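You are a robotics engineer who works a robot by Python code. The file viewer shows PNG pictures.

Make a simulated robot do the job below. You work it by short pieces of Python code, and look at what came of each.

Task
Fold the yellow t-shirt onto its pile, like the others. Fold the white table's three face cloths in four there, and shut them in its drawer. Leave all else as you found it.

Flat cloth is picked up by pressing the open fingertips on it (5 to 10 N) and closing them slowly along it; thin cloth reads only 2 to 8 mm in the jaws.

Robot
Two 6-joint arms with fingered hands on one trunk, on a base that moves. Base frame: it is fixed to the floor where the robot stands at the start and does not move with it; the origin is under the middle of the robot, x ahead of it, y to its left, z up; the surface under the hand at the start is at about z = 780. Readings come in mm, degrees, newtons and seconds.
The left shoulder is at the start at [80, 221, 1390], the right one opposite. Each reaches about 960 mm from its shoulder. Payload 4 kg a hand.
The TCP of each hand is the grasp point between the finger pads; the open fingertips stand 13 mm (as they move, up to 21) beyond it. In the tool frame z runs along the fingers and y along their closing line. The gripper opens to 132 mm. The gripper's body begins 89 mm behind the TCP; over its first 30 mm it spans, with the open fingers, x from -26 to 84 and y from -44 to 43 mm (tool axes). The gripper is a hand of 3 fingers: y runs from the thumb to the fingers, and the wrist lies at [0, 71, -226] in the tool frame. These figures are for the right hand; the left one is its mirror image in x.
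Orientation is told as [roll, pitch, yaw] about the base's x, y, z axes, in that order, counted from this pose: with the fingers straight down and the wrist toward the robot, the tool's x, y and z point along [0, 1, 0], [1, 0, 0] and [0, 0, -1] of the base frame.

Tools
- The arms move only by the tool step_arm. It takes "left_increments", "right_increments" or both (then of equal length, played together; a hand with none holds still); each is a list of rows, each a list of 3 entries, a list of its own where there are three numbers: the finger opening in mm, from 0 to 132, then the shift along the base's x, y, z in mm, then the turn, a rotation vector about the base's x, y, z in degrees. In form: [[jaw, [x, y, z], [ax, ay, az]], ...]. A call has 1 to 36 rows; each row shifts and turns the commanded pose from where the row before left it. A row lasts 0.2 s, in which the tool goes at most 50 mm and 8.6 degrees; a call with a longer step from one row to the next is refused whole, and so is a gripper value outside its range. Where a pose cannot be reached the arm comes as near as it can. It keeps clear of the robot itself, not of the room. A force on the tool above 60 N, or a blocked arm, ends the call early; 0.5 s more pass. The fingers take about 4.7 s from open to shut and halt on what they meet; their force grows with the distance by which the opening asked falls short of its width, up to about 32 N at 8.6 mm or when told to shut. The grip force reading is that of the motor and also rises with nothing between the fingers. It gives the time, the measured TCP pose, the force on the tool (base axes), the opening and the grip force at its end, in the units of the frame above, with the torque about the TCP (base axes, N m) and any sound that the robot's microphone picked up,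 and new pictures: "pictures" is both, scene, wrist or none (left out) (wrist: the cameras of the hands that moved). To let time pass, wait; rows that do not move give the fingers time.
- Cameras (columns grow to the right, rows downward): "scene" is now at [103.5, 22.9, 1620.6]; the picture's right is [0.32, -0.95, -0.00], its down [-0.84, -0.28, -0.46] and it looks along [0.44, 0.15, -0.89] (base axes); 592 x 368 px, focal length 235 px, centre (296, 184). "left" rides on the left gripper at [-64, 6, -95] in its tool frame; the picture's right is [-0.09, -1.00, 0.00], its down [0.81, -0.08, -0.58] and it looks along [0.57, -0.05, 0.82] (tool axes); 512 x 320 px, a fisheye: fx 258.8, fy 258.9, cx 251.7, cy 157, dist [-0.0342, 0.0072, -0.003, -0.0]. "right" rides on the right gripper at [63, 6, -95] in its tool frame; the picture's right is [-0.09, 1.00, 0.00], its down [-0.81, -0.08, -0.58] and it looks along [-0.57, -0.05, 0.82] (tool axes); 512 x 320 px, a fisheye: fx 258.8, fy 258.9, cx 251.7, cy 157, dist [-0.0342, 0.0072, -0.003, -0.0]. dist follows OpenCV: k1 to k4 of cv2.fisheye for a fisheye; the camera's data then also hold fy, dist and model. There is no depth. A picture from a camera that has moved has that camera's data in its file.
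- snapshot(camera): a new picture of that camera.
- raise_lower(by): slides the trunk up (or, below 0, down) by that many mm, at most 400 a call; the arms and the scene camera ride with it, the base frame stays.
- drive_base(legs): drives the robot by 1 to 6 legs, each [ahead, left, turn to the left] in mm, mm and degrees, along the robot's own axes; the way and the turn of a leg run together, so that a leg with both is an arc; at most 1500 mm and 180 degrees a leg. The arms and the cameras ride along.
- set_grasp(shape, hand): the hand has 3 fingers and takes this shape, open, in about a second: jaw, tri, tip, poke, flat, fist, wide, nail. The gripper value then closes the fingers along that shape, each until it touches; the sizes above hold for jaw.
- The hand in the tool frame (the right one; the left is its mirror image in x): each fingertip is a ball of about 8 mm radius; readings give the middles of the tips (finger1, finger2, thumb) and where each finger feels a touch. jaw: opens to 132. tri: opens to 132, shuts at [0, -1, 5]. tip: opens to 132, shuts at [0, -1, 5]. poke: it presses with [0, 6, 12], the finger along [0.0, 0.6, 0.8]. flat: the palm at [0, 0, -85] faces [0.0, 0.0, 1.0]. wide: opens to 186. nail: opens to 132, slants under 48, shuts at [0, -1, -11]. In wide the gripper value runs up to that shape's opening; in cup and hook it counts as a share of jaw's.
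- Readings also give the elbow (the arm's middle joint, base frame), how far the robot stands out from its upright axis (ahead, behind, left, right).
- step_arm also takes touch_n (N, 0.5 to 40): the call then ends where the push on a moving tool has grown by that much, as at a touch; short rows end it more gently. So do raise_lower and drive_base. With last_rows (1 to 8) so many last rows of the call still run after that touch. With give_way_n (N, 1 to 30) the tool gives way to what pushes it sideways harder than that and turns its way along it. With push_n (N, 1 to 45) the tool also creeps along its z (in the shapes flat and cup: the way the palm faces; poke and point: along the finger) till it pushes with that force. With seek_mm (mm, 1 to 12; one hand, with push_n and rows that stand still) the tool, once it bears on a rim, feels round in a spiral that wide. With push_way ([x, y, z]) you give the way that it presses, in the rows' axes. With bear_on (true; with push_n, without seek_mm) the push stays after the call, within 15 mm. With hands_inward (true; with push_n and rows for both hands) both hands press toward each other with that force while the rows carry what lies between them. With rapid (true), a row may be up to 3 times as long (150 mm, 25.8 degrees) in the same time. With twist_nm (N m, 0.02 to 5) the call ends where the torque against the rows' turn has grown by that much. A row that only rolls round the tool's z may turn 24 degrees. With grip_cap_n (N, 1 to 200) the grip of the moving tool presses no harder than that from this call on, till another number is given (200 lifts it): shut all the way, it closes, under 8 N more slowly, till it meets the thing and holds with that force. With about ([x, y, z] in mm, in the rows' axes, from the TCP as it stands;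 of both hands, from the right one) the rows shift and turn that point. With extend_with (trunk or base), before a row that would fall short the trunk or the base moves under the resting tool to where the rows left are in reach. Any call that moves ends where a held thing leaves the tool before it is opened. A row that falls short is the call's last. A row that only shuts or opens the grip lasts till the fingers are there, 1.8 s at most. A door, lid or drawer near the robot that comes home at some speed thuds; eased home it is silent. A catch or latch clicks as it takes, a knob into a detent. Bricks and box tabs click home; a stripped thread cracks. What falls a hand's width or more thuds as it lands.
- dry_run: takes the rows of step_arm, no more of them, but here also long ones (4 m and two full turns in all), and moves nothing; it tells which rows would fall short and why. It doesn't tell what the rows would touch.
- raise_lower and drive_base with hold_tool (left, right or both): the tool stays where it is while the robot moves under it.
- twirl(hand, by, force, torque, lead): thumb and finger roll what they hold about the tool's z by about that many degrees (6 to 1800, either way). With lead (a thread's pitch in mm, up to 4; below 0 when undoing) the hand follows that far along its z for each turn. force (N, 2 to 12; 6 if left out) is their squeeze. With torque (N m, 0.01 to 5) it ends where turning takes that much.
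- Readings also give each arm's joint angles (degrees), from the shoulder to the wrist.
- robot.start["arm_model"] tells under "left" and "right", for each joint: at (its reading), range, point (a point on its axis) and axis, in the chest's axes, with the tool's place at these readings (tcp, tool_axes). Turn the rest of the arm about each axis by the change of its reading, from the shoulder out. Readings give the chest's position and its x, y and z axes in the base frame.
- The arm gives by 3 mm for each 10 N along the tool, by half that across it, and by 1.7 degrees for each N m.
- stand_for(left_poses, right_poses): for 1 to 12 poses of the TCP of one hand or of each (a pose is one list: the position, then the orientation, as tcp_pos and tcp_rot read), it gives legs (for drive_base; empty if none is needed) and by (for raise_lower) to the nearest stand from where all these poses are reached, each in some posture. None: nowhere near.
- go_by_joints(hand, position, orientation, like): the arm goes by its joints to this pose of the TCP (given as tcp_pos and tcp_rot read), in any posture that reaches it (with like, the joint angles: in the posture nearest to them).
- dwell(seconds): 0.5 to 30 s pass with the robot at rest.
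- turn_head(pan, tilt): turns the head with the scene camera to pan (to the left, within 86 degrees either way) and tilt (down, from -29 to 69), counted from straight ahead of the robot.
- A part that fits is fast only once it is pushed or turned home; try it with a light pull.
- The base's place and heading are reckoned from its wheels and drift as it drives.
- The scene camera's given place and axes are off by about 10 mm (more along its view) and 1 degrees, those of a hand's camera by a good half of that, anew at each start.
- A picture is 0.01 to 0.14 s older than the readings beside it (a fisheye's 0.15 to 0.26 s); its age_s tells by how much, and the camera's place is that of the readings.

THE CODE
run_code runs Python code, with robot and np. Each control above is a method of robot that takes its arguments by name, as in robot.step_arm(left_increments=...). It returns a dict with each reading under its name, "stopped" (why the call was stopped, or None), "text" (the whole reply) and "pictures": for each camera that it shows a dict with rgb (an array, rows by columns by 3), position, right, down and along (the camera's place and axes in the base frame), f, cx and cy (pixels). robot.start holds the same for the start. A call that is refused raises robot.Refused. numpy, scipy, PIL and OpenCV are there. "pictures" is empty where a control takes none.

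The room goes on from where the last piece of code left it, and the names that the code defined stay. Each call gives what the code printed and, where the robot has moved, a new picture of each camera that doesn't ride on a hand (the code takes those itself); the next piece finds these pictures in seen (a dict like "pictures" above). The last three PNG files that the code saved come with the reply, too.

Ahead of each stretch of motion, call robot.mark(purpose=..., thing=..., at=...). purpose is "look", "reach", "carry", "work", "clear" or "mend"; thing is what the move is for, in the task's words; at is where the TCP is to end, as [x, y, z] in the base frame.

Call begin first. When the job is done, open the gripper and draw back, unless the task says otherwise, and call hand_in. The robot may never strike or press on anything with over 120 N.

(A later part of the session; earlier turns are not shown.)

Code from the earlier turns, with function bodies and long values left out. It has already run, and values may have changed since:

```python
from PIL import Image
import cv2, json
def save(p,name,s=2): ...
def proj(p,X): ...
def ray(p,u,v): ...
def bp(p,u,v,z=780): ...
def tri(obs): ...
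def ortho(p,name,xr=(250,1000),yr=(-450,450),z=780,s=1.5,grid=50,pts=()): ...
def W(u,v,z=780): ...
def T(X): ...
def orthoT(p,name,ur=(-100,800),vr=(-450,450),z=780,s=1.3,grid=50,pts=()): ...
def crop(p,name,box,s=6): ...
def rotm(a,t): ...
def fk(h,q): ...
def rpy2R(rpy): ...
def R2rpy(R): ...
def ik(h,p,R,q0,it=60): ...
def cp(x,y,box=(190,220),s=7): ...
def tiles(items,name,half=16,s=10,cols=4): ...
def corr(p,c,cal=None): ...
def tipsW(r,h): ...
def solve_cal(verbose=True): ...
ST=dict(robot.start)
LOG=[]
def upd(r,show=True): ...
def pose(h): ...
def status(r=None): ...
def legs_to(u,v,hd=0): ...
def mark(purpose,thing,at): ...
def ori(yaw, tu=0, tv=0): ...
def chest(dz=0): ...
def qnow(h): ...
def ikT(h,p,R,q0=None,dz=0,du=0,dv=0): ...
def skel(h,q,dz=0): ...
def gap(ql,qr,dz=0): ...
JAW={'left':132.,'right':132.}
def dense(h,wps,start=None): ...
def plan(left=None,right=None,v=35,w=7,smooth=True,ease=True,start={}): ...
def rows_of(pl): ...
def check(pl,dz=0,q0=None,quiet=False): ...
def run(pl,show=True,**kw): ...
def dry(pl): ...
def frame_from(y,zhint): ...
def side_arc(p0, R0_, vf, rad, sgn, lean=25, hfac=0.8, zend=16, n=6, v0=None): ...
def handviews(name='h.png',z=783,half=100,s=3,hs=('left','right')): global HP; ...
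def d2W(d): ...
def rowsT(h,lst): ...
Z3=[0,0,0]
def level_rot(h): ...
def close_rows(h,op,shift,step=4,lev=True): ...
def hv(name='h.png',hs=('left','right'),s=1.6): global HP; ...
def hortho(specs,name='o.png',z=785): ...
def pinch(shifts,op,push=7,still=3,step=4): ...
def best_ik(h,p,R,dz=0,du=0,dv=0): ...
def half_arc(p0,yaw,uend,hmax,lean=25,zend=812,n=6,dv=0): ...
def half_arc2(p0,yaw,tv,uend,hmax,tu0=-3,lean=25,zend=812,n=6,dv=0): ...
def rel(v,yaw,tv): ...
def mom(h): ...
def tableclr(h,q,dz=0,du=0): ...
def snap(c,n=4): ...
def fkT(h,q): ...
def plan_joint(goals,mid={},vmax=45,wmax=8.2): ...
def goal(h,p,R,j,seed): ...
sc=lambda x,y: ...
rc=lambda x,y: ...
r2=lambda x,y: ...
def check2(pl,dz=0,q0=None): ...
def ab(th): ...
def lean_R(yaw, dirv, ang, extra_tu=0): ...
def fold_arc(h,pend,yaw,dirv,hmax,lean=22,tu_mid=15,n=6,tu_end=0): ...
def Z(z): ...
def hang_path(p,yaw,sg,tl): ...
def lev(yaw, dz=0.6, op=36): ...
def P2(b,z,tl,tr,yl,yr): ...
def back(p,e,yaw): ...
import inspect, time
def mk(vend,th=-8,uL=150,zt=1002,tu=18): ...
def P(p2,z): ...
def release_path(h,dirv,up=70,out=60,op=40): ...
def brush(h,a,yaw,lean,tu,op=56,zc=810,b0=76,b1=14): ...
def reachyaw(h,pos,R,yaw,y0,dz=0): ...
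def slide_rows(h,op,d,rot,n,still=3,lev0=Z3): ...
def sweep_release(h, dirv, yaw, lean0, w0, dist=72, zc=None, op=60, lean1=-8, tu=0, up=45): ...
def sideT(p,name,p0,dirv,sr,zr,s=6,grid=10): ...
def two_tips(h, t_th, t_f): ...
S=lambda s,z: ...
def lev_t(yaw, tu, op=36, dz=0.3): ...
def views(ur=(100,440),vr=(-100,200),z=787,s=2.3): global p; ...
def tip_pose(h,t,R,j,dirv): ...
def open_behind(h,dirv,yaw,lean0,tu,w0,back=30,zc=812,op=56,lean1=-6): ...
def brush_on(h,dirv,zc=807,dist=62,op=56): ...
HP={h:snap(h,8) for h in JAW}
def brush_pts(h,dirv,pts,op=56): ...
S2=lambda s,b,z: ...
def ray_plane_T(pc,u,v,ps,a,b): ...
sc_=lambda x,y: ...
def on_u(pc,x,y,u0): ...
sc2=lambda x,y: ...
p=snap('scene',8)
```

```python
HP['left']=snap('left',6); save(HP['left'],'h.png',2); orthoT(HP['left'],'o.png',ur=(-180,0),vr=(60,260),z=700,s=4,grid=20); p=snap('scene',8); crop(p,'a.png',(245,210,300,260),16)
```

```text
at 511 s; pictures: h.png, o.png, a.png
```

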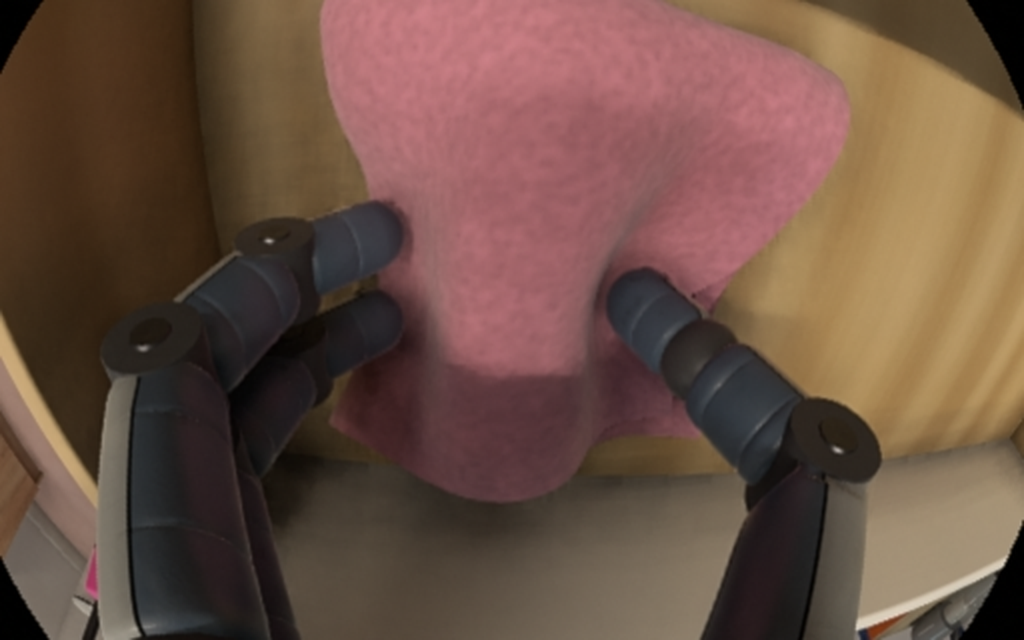

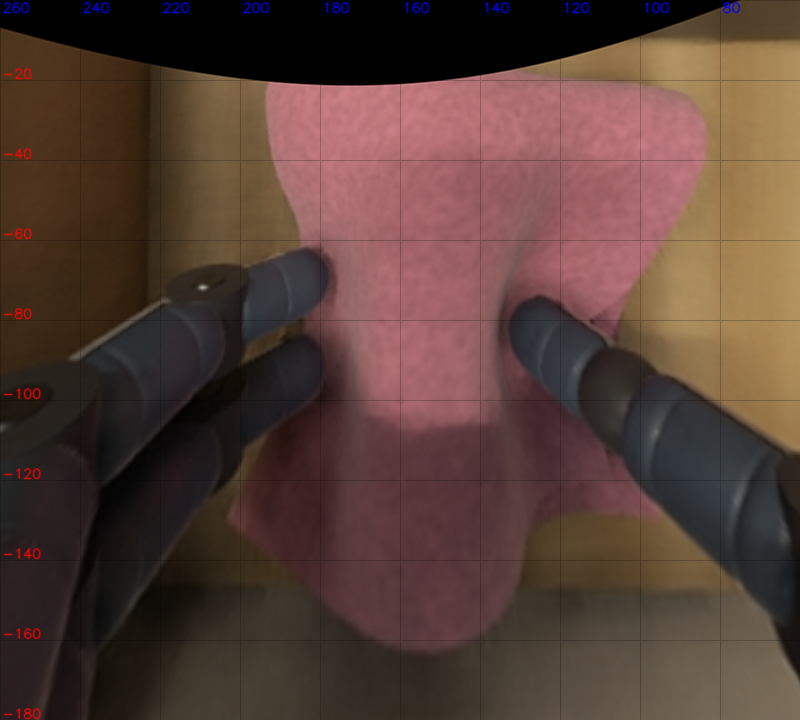

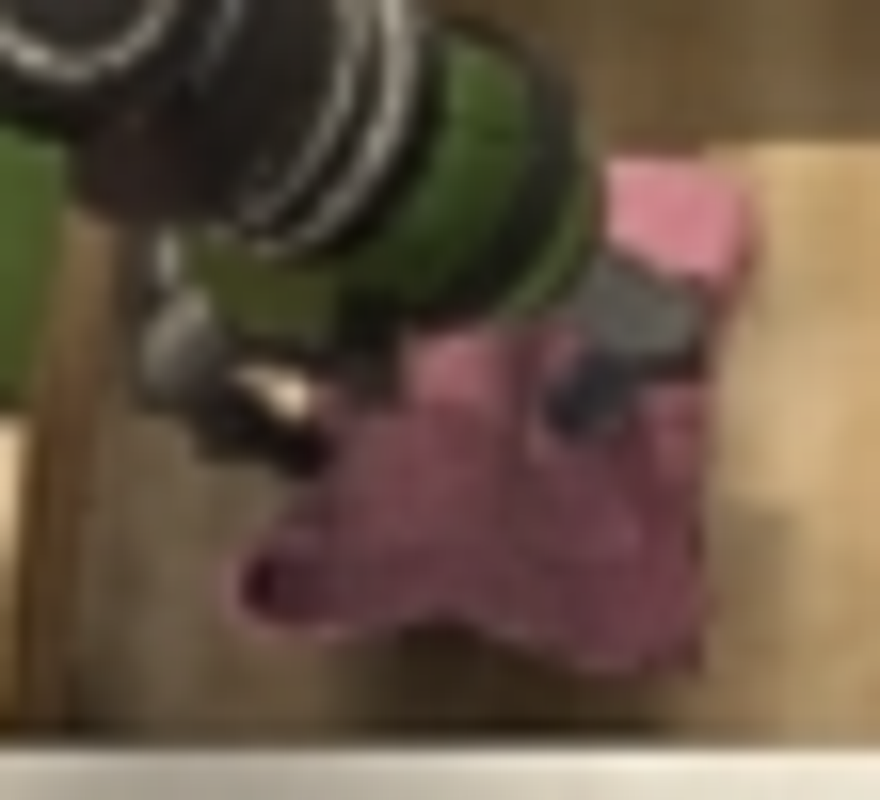

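```python
print(LOG[-1]['text'][:700])
r=upd(robot.dwell(seconds=0.5)); print([T(x).round(1) for x in tipsW(ST,'left')]); HP['left']=snap('left',4); save(HP['left'],'h.png',2)
```

```text
time_s: 509.9
left_tcp_pos: [327.6, 302.9, 702.7]
left_tcp_rot: [-0.1, -0.4, 70.0]
left_ft_force: [1.0, -0.4, 2.8]
left_mean force: [1.39, 0.38, 1.92]
left_moment: [-0.15, 0.24, -0.01]
left_grip_width: 65.1
left_grip_force: 8.9
left_shape: jaw
left_fingertips: [[-11.9, 37.5, 4.5], [11.4, 39.0, 5.0], [-0.1, -42.7, 3.7]]
left_joint angles: [-12.0, -4.7, 0.0, 102.9, 38.8, -89.4, 103.4]
left_elbow: [54.0, 545.0, 918.0]
right_tcp_pos: [159.8, 219.1, 703.8]
right_tcp_rot: [-0.8, -81.8, -17.8]
right_ft_force: [6.7, 0.6, -3.1]
right_mean force: [6.11, 0.94, -3.02]
right_moment: [-0.16, -0.36, -0.27]
right_grip_width: 0.7
right_grip_force: 31.3
right_shape: jaw
right_fingertips: [[11.6, -0.2, 0.8], [
t=511.1 stop=None
 l p=[-82.4 157.1 702.5] rpy=[-0. -0. 88.] w=46.9 gf=0.9 F=[0.8 0.4 2.2]
 r p=[-214.9   24.2  703.8] rpy=[ -1. -82.   1.] w=0.7 gf=31.6 F=[ 5.9  2.7 -3.2]
 {'left_mean force': [1.2, 0.11, 2.29], 'right_mean force': [6.51, 0.55, -3.06], 'stops so far': 1}
[array([-69.1, 185.6, 698.6]), array([-93.9, 186.1, 697.9]), array([-82.8, 123.7, 698.3])]
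at 511 s; pictures: scene, h.png
```

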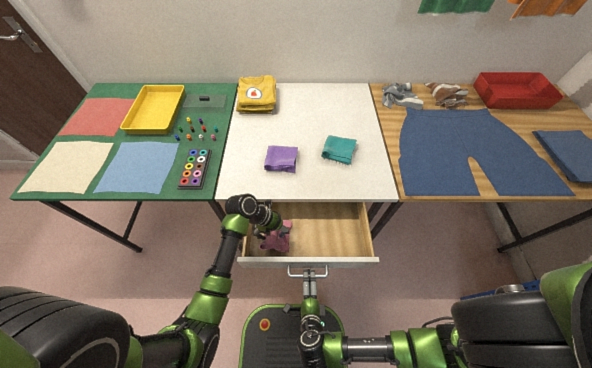

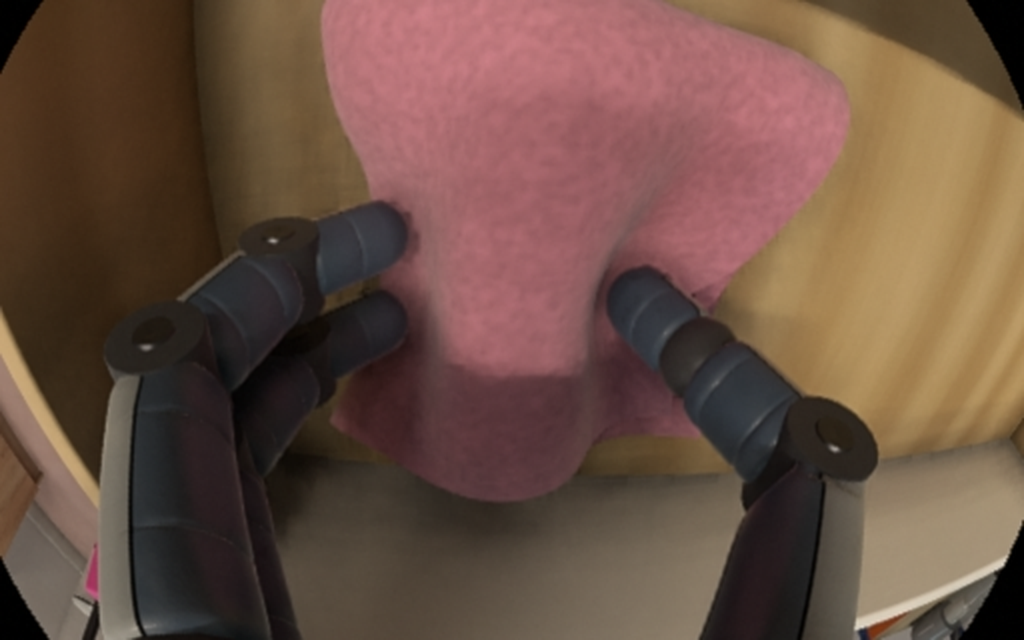

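```python
r=upd(robot.step_arm(left_increments=rowsT('left',[(j,Z3,Z3) for j in (52,57,62,67,72,77,82,87,87,87)]),push_n=4)); JAW['left']=87.
print([T(x).round(1) for x in tipsW(ST,'left')]); time.sleep(0.6)
HP['left']=snap('left',4); save(HP['left'],'h.png',2); orthoT(HP['left'],'o.png',ur=(-180,0),vr=(60,260),z=700,s=4,grid=20); p=snap('scene',8); crop(p,'a.png',(245,210,300,260),16)
```

```text
t=514.9 stop=None
 l p=[-82.4 157.1 700.6] rpy=[-0. -0. 88.] w=86.8 gf=0.0 F=[ 1.2 -0.1  3.1]
 r p=[-214.9   24.2  703.8] rpy=[ -1. -82.   1.] w=0.7 gf=32.5 F=[ 6.1  2.9 -3.3]
 {'left_mean force': [1.52, 1.01, 3.33], 'right_mean force': [6.53, 0.45, -3.05], "left joints allow a turn about the tool's z of": [40.0, -60.0], 'stops so far': 1}
[array([-69.3, 207.9, 696.5]), array([-92.1, 208.6, 696. ]), array([-83.9, 101.8, 696.9])]
at 515 s; pictures: scene, h.png, o.png, a.png
```

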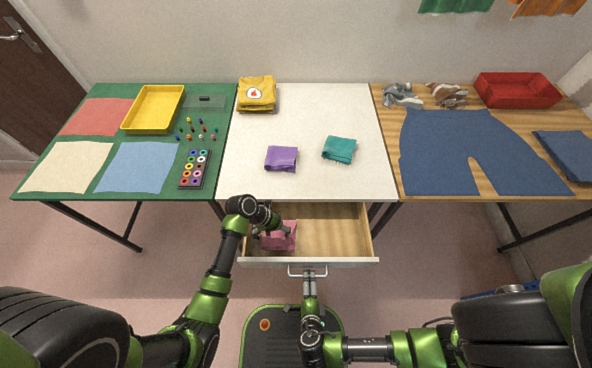

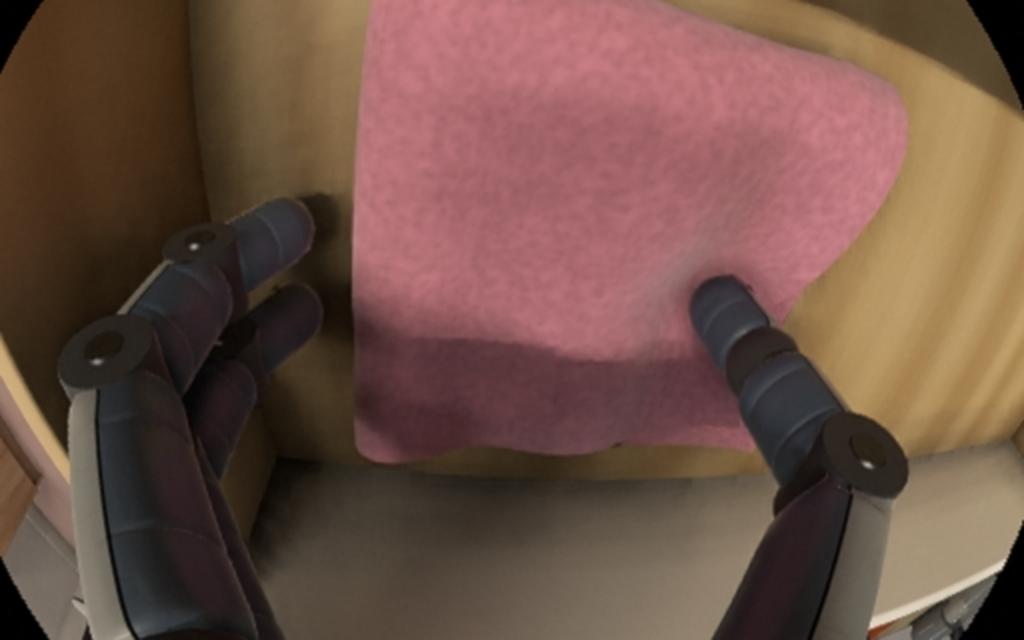

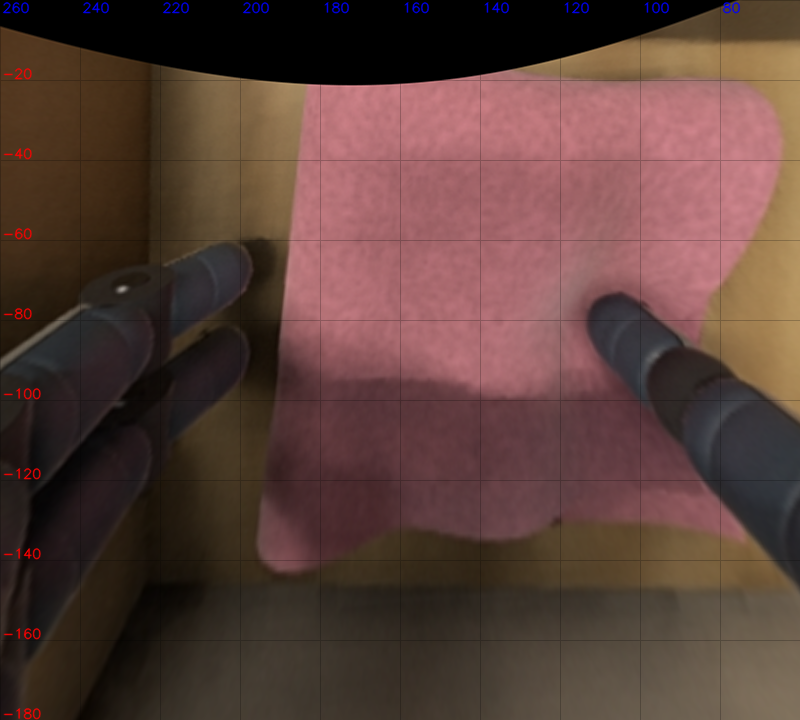

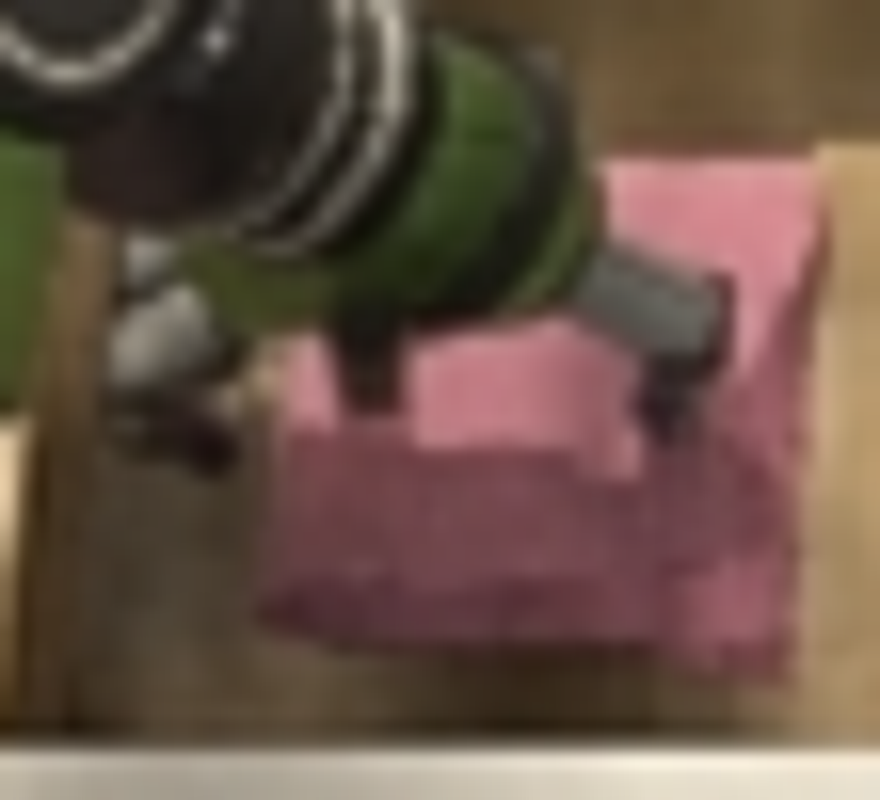

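```python
mark('carry','pink face cloth',(-80,166,712))
JAW['left']=87.
wp=[two_tips('left',(-84,102,696.6),(-80.5,206,706)),two_tips('left',(-84,104,696.6),(-80.5,203,716)),two_tips('left',(-83.5,116,696.6),(-80,203,718)),two_tips('left',(-83,128,696.6),(-80,205,718))]
print([(w[0].round(),round(w[2])) for w in wp])
pl=plan(left=wp,v=6,w=3.5); q,e,g=check(pl)
if e<3 and g>10:
    run(pl); print([T(x).round(1) for x in tipsW(ST,'left')]); time.sleep(0.5)
    HP['left']=snap('left',4); save(HP['left'],'h.png',2); p=snap('scene',8); crop(p,'a.png',(245,210,300,260),16)
```

```text
[(array([-82., 154., 706.]), 87), (array([-82., 153., 711.]), 84), (array([-82., 158., 712.]), 73), (array([-82., 165., 712.]), 63)]
rows 9 {'left': {'err': np.float64(0.2), 'margin': 22, 'dq': 3, 'q': [-20.0, -2.0, 103.0, 23.0, -93.0, 111.0]}} gap 122 umax 5
t=517.2 stop=None
 l p=[-81.2 165.1 711.7] rpy=[ -0. -16.  87.] w=63.3 gf=0.0 F=[ 0.3 -1.2  3.5]
 r p=[-215.    24.1  703.8] rpy=[ -1. -82.   1.] w=0.7 gf=32.0 F=[ 6.2  2.9 -3.1]
 {"left joints allow a turn about the tool's z of": [30.0, -50.0], 'stops so far': 1}
[array([-67.4, 204.7, 717.6]), array([-91.6, 205.3, 717.1]), array([-82.3, 127.4, 696.7])]
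at 517 s; pictures: scene, h.png, a.png
```

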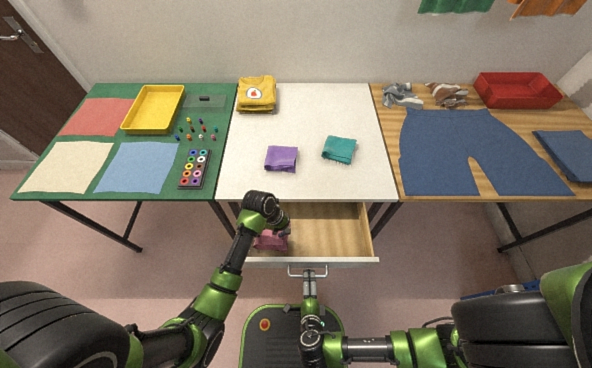

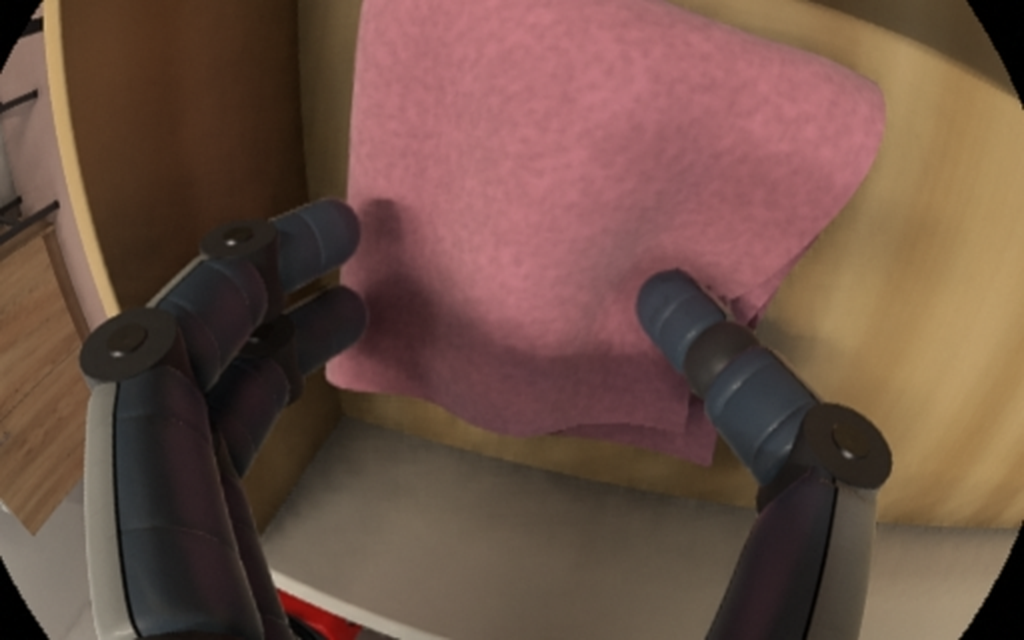

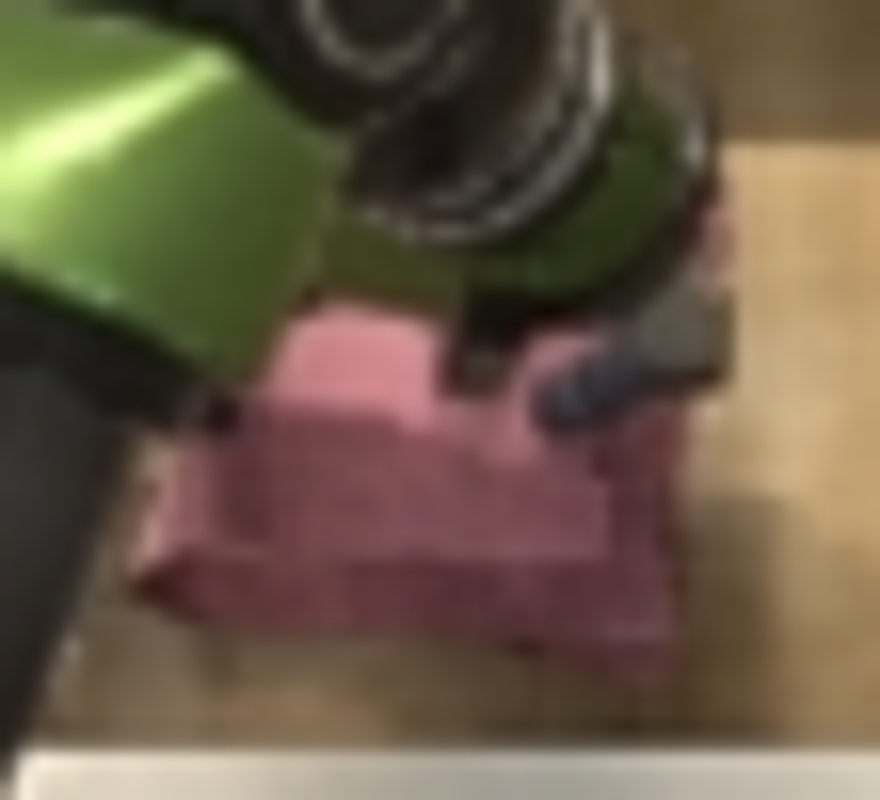

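```python
status()
```

```text
t=517.2 stop=None
 l p=[-81.2 165.1 711.7] rpy=[ -0. -16.  87.] w=63.3 gf=0.0 F=[ 0.3 -1.2  3.5]
 r p=[-215.    24.1  703.8] rpy=[ -1. -82.   1.] w=0.7 gf=32.0 F=[ 6.2  2.9 -3.1]
at 517 s; pictures: none, as the robot has not moved
```

```python
p=snap('scene'); Image.fromarray(cv2.resize(p['rgb'],None,fx=2.2,fy=2.2,interpolation=cv2.INTER_CUBIC)).save('s.png')
orthoT(p,'o2.png',ur=(-260,400),vr=(-300,320),z=795,s=1.6,grid=50); hv()
print(JAW, qnow('left'), qnow('right'))
```

```text
{'left': 62.97474601397619, 'right': 0.0} [-20.5  -2.2 103.5  22.8 -93.  111. ] [-91.  -28.9 100.8 -43.1 -77.3 102.8]
at 517 s; pictures: s.png, o2.png, h.png
```

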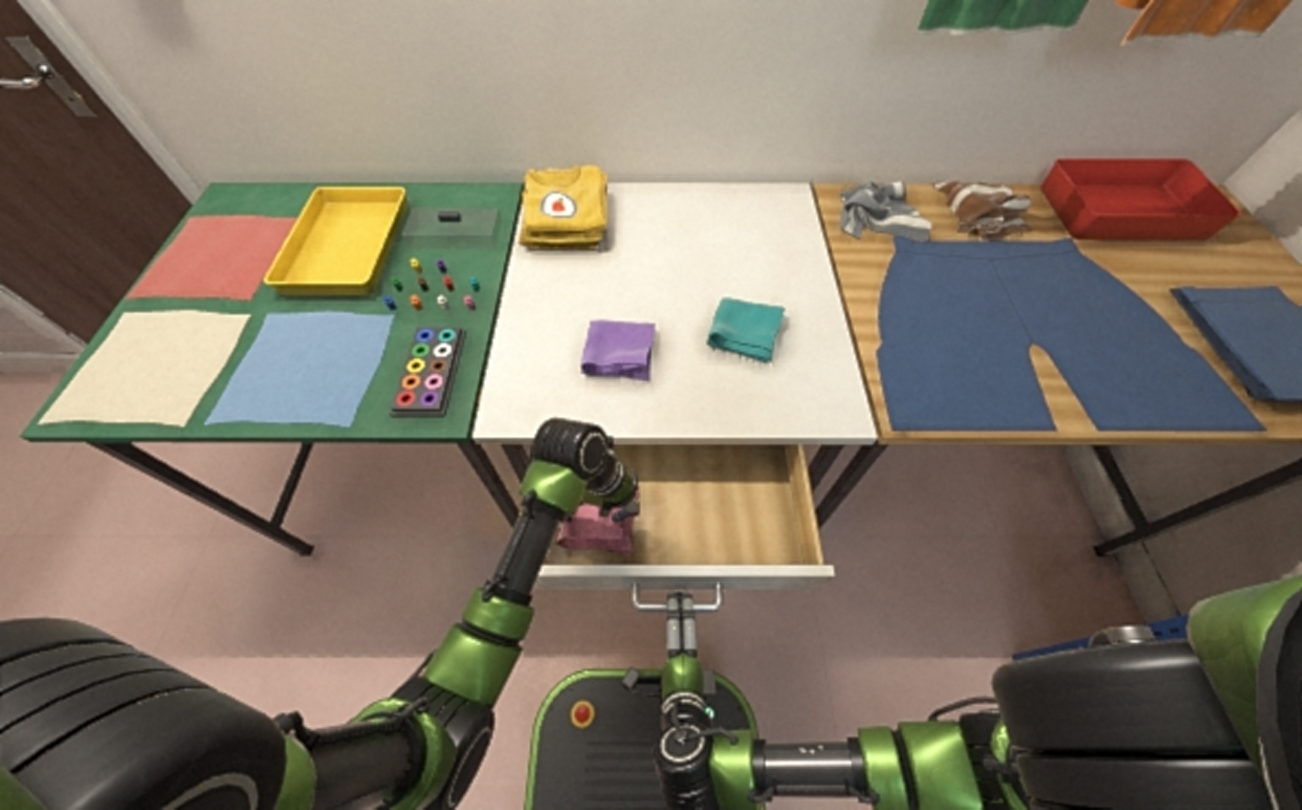

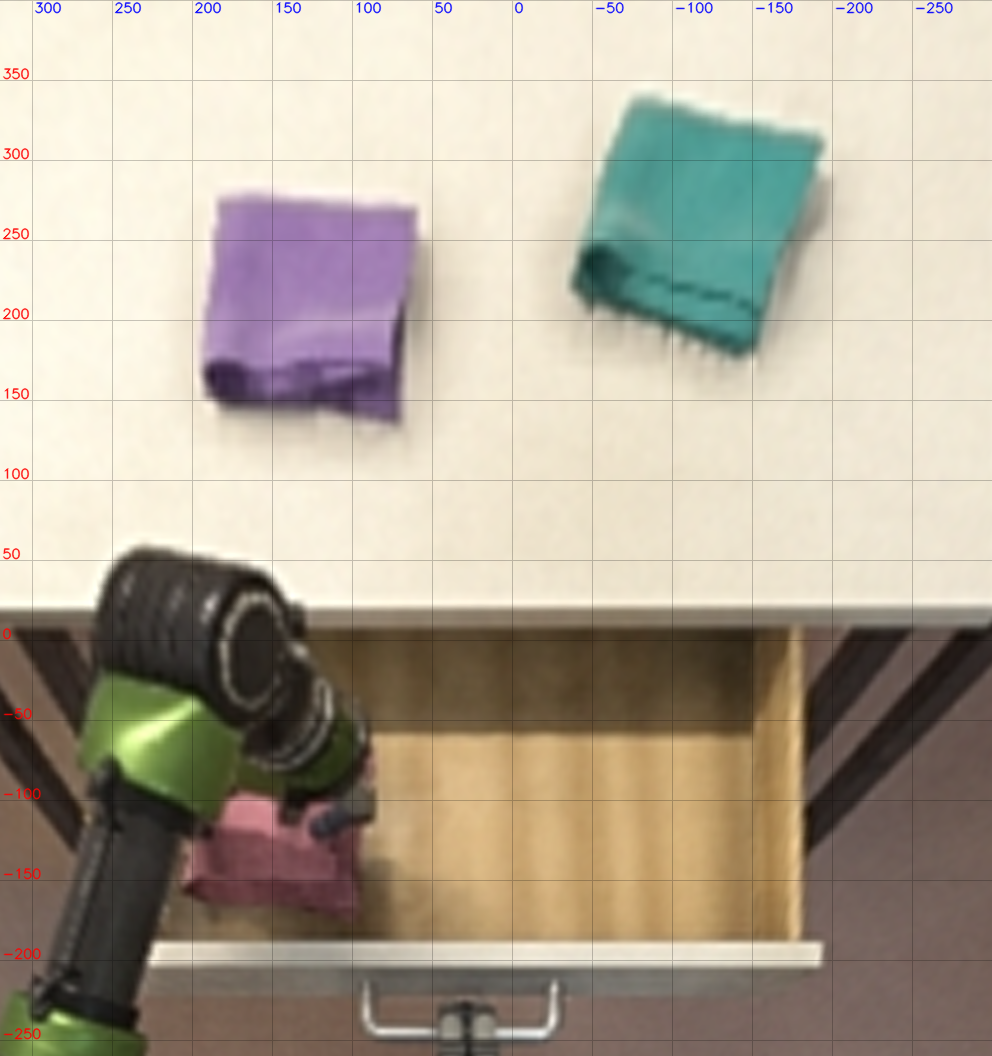

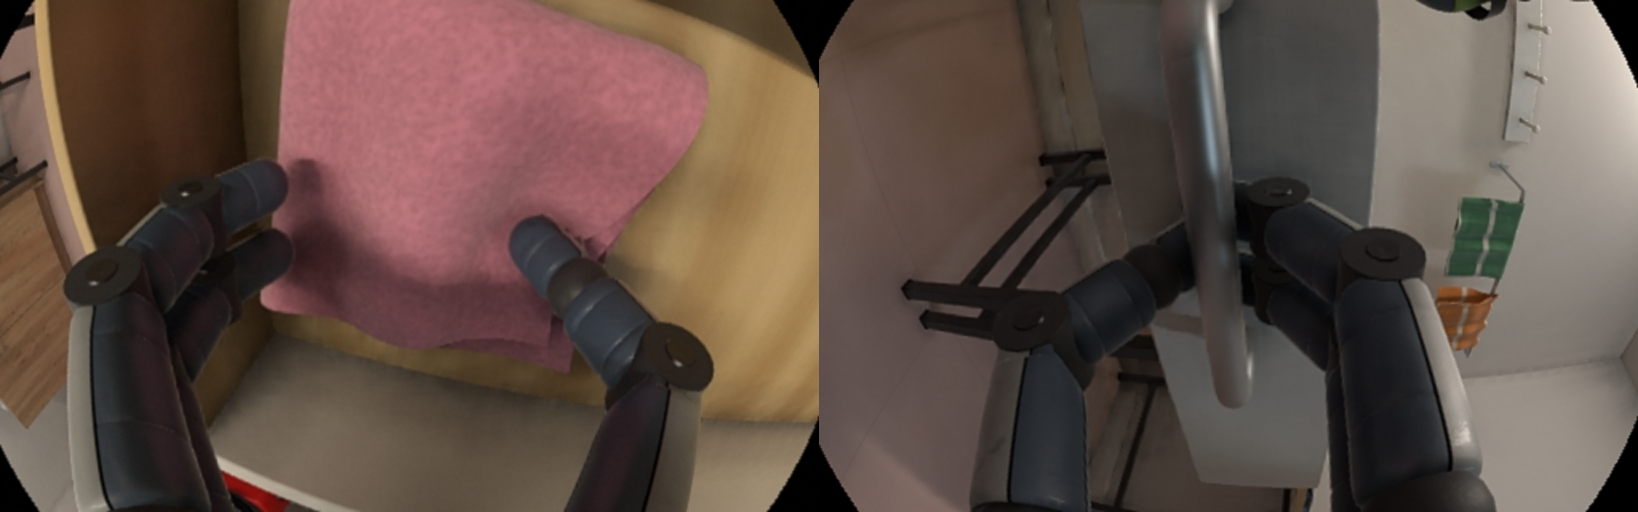

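```python
for yaw in (72,60,80,-18,-108):
    for tu in (0,10,20):
        q,e,mg=ikT('left',np.array([252,-110,804.]),lev_t(yaw,tu,66,0),qnow('left'),0); print(yaw,tu,round(e,1),round(mg),q.round())
p0,R0=pose('left')
pl=plan(left=[(p0+[0,-4,40],R0,63),(np.array([-78,155,800.]),lev_t(88,3,64,0),64),(np.array([-60,150,860.]),lev_t(88,6,66,0),66)],v=25)
check(pl)
```

```text
72 0 89.4 15 [-26.  62.  17.  37. -70.  90.]
72 10 63.8 15 [-27.  62.  17.  37. -64.  85.]
72 20 39.3 15 [-28.  60.  17.  37. -56.  79.]
60 0 99.1 15 [-26.  63.  17.  36. -78.  80.]
60 10 74.5 15 [-26.  62.  17.  37. -72.  75.]
60 20 50.6 15 [-27.  61.  17.  39. -65.  70.]
80 0 83.1 15 [-26.  62.  17.  37. -65.  96.]
80 10 58.1 15 [-28.  61.  17.  35. -59.  92.]
80 20 34.6 15 [-29.  60.  17.  35. -51.  87.]
-18 0 143.3 6 [ -30.   64.   17.    8. -109.   13.]
-18 10 143.8 6 [ -31.   64.   17.    6. -109.   15.]
-18 20 144.8 6 [ -32.   64.   17.    3. -109.   16.]
-108 0 493.6 0 [-40.  69.  10. -60. -78. 172.]
-108 10 518.6 0 [-39.  72.   5. -58. -72. 172.]
-108 20 546.7 0 [-40.  72.   5. -61. -71. 172.]
rows 30 {'left': {'err': np.float64(106.6), 'margin': 0, 'dq': 61, 'q': [-26.0, 1.0, 125.0, -14.0, -89.0, 172.0]}} gap 133 umax 8
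at 517 s; pictures: none, as the robot has not moved
```

```python
print(R0.round(2)); print(lev_t(88,3,64,0).round(2)); print(lev(88,0,66).round(2))
q=qnow('left')
for pos,R in [(p0+[0,-4,40],R0),((-78,155,800.),lev_t(88,3,64,0)),((-60,150,860.),lev_t(88,6,66,0)),((60,140,870.),lev_t(88,6,66,0)),((203,129,830.),lev(88,0,66))]:
    qq,e,mg=ikT('left',np.array(pos,float),R,q,0); print(pos,round(e,1),round(mg),qq.round())
```

```text
[[-1.    0.04  0.01]
 [ 0.04  0.96  0.27]
 [-0.    0.27 -0.96]]
[[-0.08 -1.   -0.02]
 [-1.    0.08  0.01]
 [-0.01  0.02 -1.  ]]
[[-0.08 -0.95 -0.29]
 [-1.    0.08  0.02]
 [-0.    0.29 -0.96]]
[-81.17340078 161.0737078  751.7       ] 0.0 16 [-21.  -1. 108.  23. -99. 114.]
(-78, 155, 800.0) 107.5 0 [-26.  -6. 121. -14. -79. 172.]
(-60, 150, 860.0) 95.9 0 [-26.   1. 125. -14. -89. 172.]
(60, 140, 870.0) 81.6 0 [-20.  17. 105. -10. -85. 172.]
(203, 129, 830.0) 74.3 0 [-15.  50.  43.  -4. -71. 172.]
at 517 s; pictures: none, as the robot has not moved
```

```python
R0=np.array([[0,1,0],[1,0,0],[0,0,-1.]])
print(lev(88,0,66).round(2)); pl0,Rl0=pose('left'); print(pl0,Rl0.round(2)); status()
for yaw in (72,60,80):
    for tu in (0,10,20):
        q,e,mg=ikT('left',np.array([252,-110,804.]),lev_t(yaw,tu,66,0),qnow('left'),0); print(yaw,tu,round(e,1),round(mg),q.round())
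pl=plan(left=[(pl0+[0,-4,40],Rl0,63),(np.array([-78,155,800.]),lev_t(88,3,64,0),64),(np.array([-60,150,860.]),lev_t(88,6,66,0),66)],v=25)
check(pl)
```

```text
[[-1.    0.03  0.  ]
 [ 0.03  1.    0.02]
 [-0.    0.02 -1.  ]]
[-81.17340078 165.0737078  711.7       ] [[-1.    0.04  0.01]
 [ 0.04  0.96  0.27]
 [-0.    0.27 -0.96]]
t=517.2 stop=None
 l p=[-81.2 165.1 711.7] rpy=[ -0. -16.  87.] w=63.3 gf=0.0 F=[ 0.3 -1.2  3.5]
 r p=[-215.    24.1  703.8] rpy=[ -1. -82.   1.] w=0.7 gf=32.0 F=[ 6.2  2.9 -3.1]
72 0 89.4 15 [-26.  62.  17.  37. -70.  90.]
72 10 63.8 15 [-27.  62.  17.  37. -64.  85.]
72 20 39.3 15 [-28.  60.  17.  37. -56.  79.]
60 0 99.1 15 [-26.  63.  17.  36. -78.  80.]
60 10 74.5 15 [-26.  62.  17.  37. -72.  75.]
60 20 50.6 15 [-27.  61.  17.  39. -65.  70.]
80 0 83.1 15 [-26.  62.  17.  37. -65.  96.]
80 10 58.1 15 [-28.  61.  17.  35. -59.  92.]
80 20 34.6 15 [-29.  60.  17.  35. -51.  87.]
rows 9 {'left': {'err': np.float64(0.1), 'margin': 9, 'dq': 6, 'q': [-14.0, 3.0, 122.0, 38.0, -106.0, 117.0]}} gap 131 umax 16
at 517 s; pictures: none, as the robot has not moved
```

```python
mark('clear','pink face cloth',(-60,150,860))
r=run(pl)
p=snap('scene'); orthoT(p,'o2.png',ur=(-220,60),vr=(-220,300),z=700,s=2.2,grid=50); 
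handviews('h.png',z=700,half=130,s=3,hs=('left',))
```

```text
t=519.6 stop=None
 l p=[-60.5 150.6 858.8] rpy=[-6. -2. 88.] w=64.8 gf=0.1 F=[ 0.6  0.6 -0.3]
 r p=[-214.9   24.2  703.8] rpy=[ -1. -82.   1.] w=0.7 gf=32.1 F=[ 5.8  2.8 -3.2]
 {"left joints allow a turn about the tool's z of": [10.0, -60.0], 'stops so far': 1}
at 520 s; pictures: scene, o2.png, h.png
```

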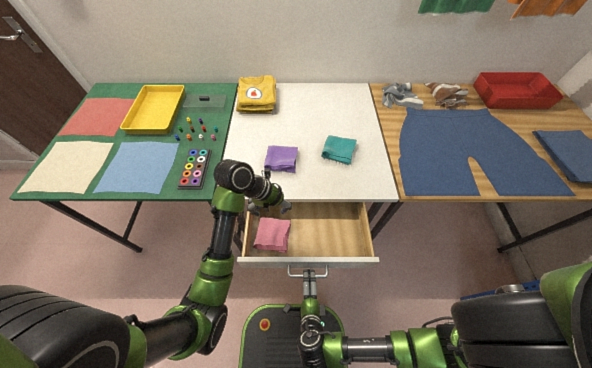

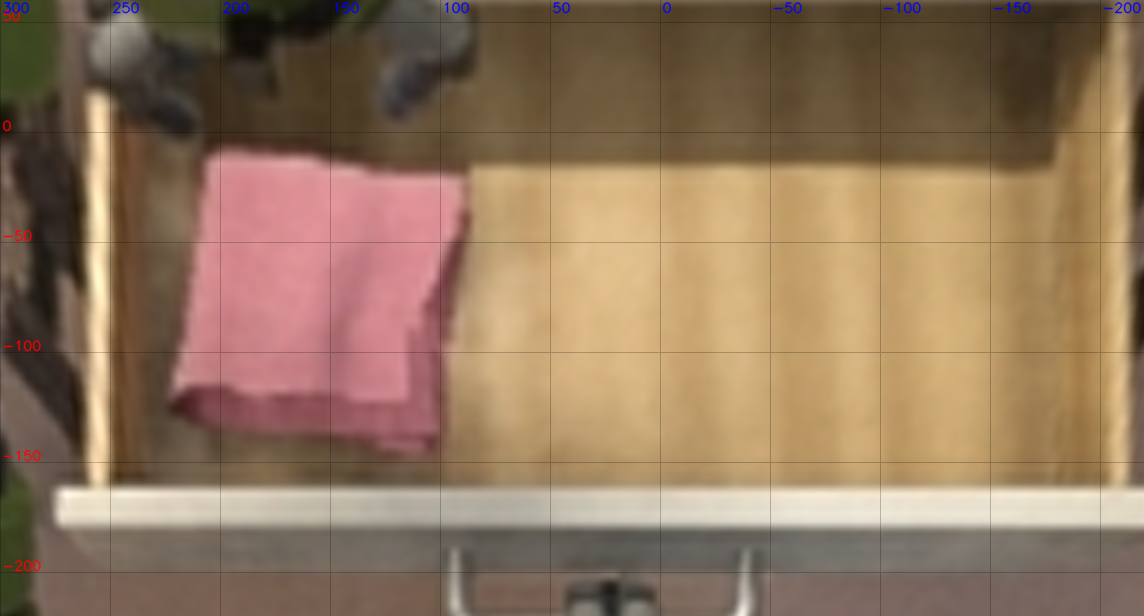

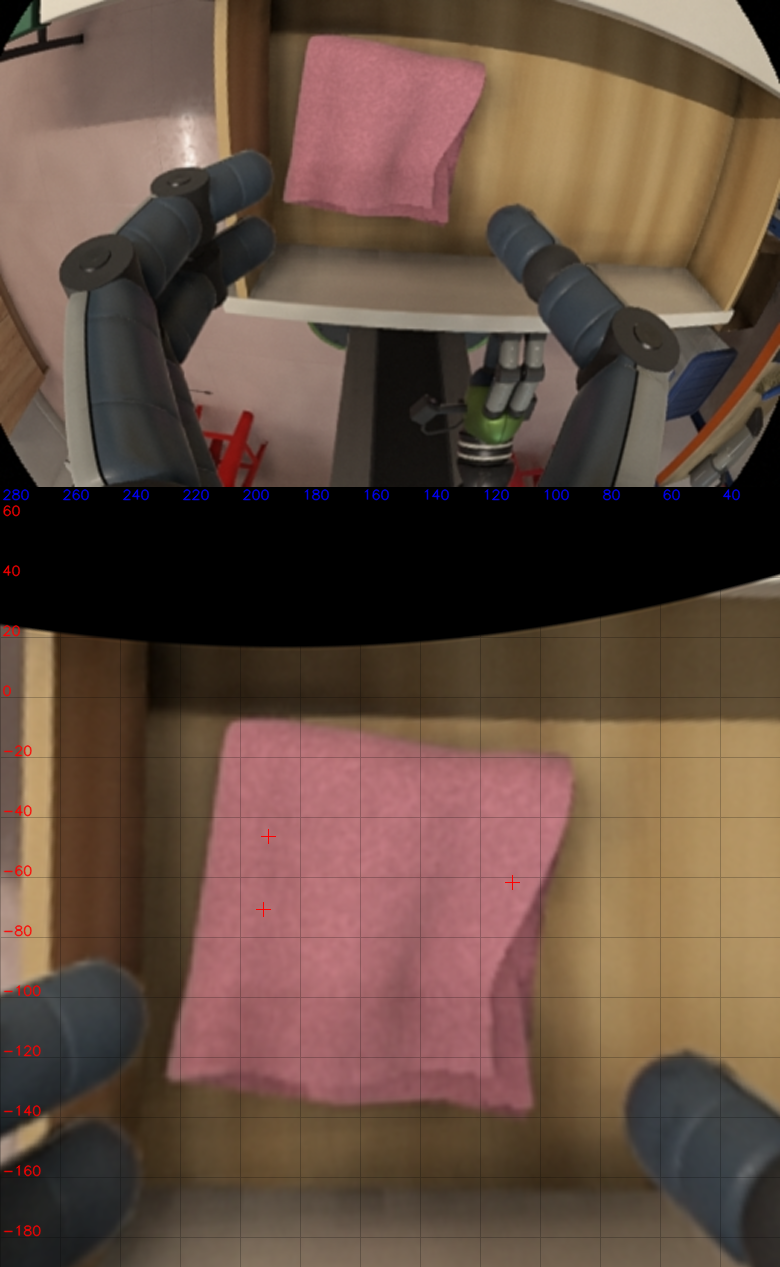

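```python
JAW['left']=65
pl=plan(left=[((70,138,868),lev_t(88,4,66,0),66),((198,129,832),lev(87,0,66),66)],v=32)
q,e,g=check2(pl)
if e<3 and g>10:
    mark('reach','purple face cloth',(198,129,832)); r=run(pl)
    handviews('h.png',z=800,half=110,s=3.4,hs=('left',))
```

```text
rows 11 {'left': {'err': np.float64(0.3), 'margin': 8, 'dq': 11, 'q': [-9.0, 45.0, 51.0, 39.0, -91.0, 99.0]}} gap 177 umax 285
  table clearance 124
t=522.3 stop=None
 l p=[198.7 128.4 831.2] rpy=[-0. -1. 87.] w=64.8 gf=0.0 F=[0.8 0.8 0.4]
 r p=[-214.8   24.1  703.7] rpy=[ -1. -82.   1.] w=0.7 gf=32.1 F=[ 5.8  2.7 -3.2]
 {"left joints allow a turn about the tool's z of": [40.0, -70.0], 'stops so far': 1}
at 522 s; pictures: scene, h.png
```

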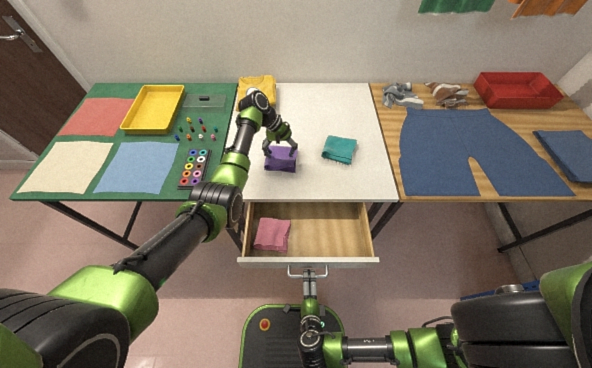

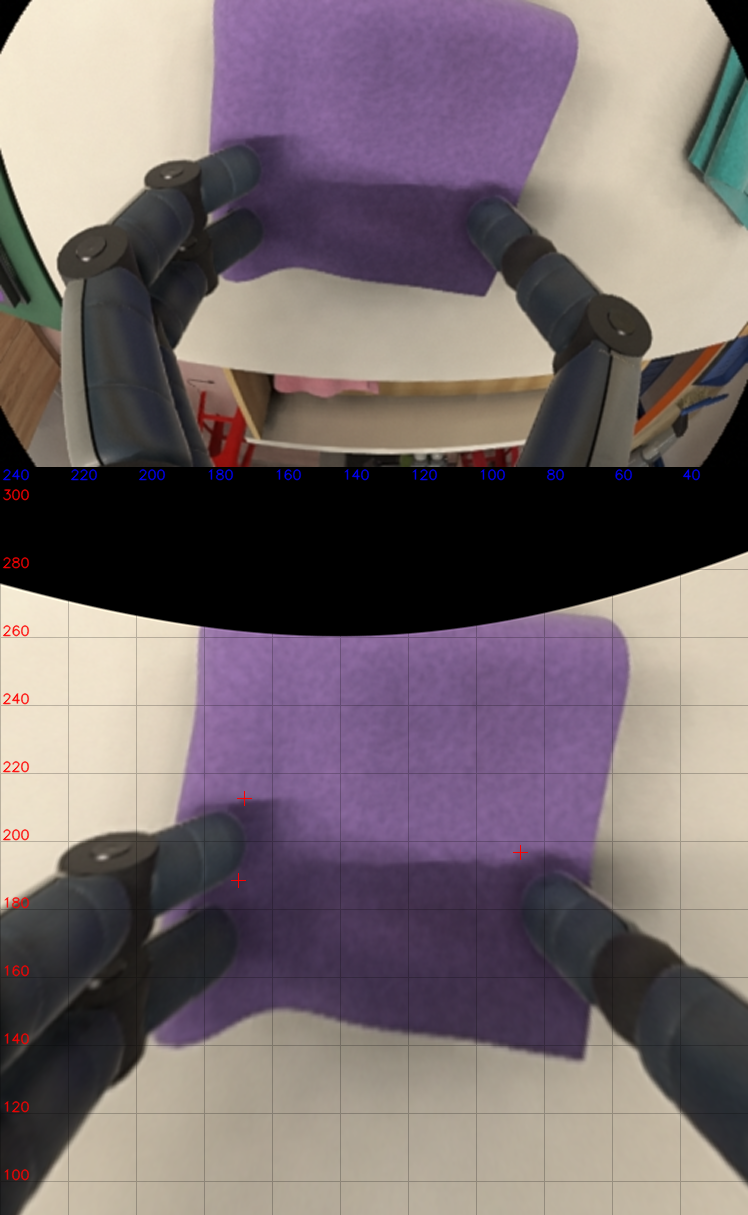

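```python
mark('reach','purple face cloth',(202,127,800))
h='left'
r=upd(robot.step_arm(left_increments=rowsT(h,[(66,(2,-.7,-10),Z3),(66,(1.3,-.5,-9),Z3),(66,(0,0,-4),Z3)])))
r=upd(robot.step_arm(left_increments=rowsT(h,[(66,Z3,Z3)]*4)+close_rows(h,66,(0,0),5,lev=False),push_n=8)); JAW[h]=0
p=snap('scene'); crop(p,'c.png',230,110,340,200,s=8) if False else None
hv('h.png',hs=('left',),s=2)
Image.fromarray(cv2.resize(p['rgb'][100:200,230:370],None,fx=7,fy=7,interpolation=cv2.INTER_CUBIC)).save('c.png')
```

```text
t=523.4 stop=None
 l p=[201.8 127.5 810.2] rpy=[-0. -1. 87.] w=65.1 gf=0.0 F=[0.5 1.  2.4]
 r p=[-214.8   24.1  703.7] rpy=[ -1. -82.   1.] w=0.7 gf=32.1 F=[ 5.6  2.9 -2.8]
 {"left joints allow a turn about the tool's z of": [30.0, -70.0], 'stops so far': 1}
t=529.9 stop=None
 l p=[202.7 127.4 804.8] rpy=[-0. -1. 87.] w=23.4 gf=31.8 F=[2.4 1.6 7.8]
 r p=[-214.8   24.1  703.8] rpy=[ -1. -82.   1.] w=0.7 gf=31.6 F=[ 6.4  2.7 -3. ]
 {'left_mean force': [1.5, 0.73, 6.9], 'right_mean force': [6.93, 0.72, -3.12], "left joints allow a turn about the tool's z of": [20.0, -70.0], 'stops so far': 1}
at 530 s; pictures: scene, h.png, c.png
```

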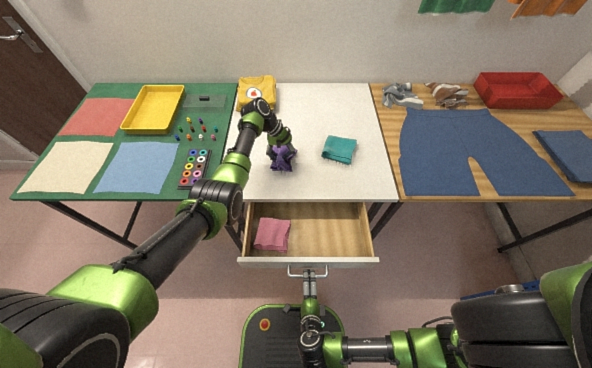

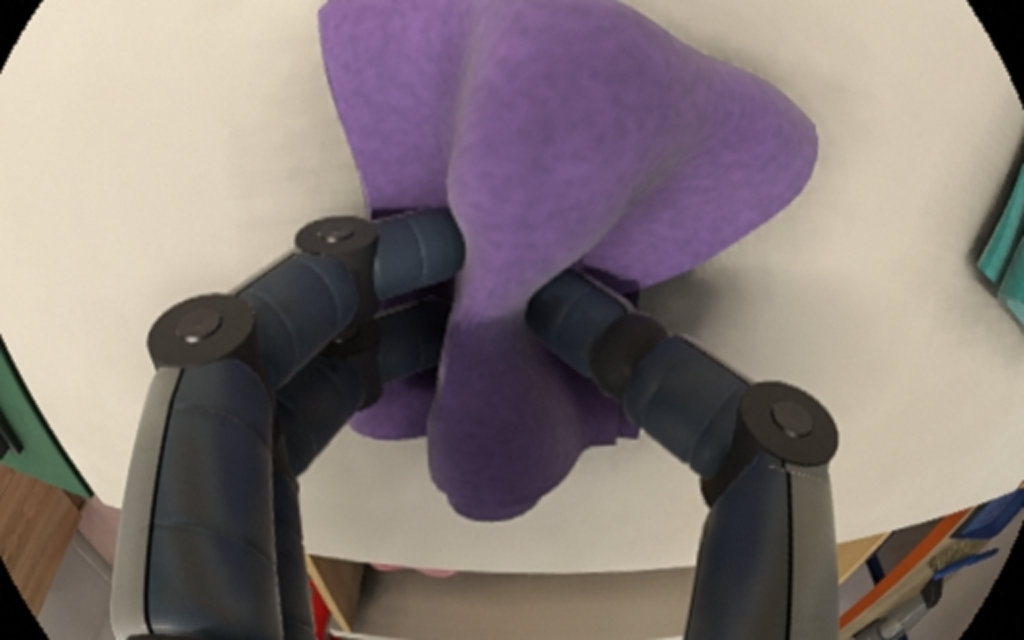

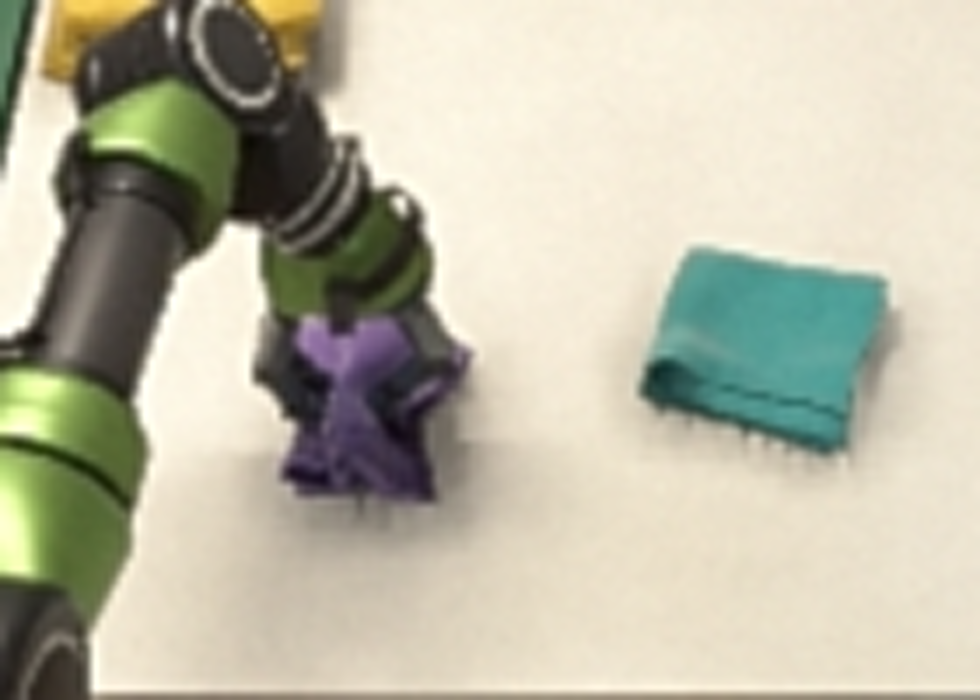

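```python
pl=plan(left=[((202,127,835),None,0),((185,120,868),lev_t(88,3,20,0),0)],v=14)
q,e,g=check2(pl)
if e<3 and g>10:
    mark('carry','purple face cloth',(-82,32,709)); r=run(pl)
    p=snap('scene'); hv('h.png',hs=('left',),s=2)
    Image.fromarray(cv2.resize(p['rgb'][100:200,230:370],None,fx=7,fy=7,interpolation=cv2.INTER_CUBIC)).save('c.png')
```

```text
rows 7 {'left': {'err': np.float64(0.3), 'margin': 20, 'dq': 5, 'q': [-11.0, 41.0, 65.0, 36.0, -95.0, 105.0]}} gap 297 umax 289
  table clearance 101
t=531.9 stop=None
 l p=[184.  120.  864.3] rpy=[-3. -3. 88.] w=22.4 gf=32.3 F=[0.9 0.6 0. ]
 r p=[-214.7   24.1  703.8] rpy=[ -1. -82.   1.] w=0.7 gf=32.1 F=[ 5.7  2.9 -3.2]
 {"left joints allow a turn about the tool's z of": [40.0, -60.0], 'stops so far': 1}
at 532 s; pictures: scene, h.png, c.png
```

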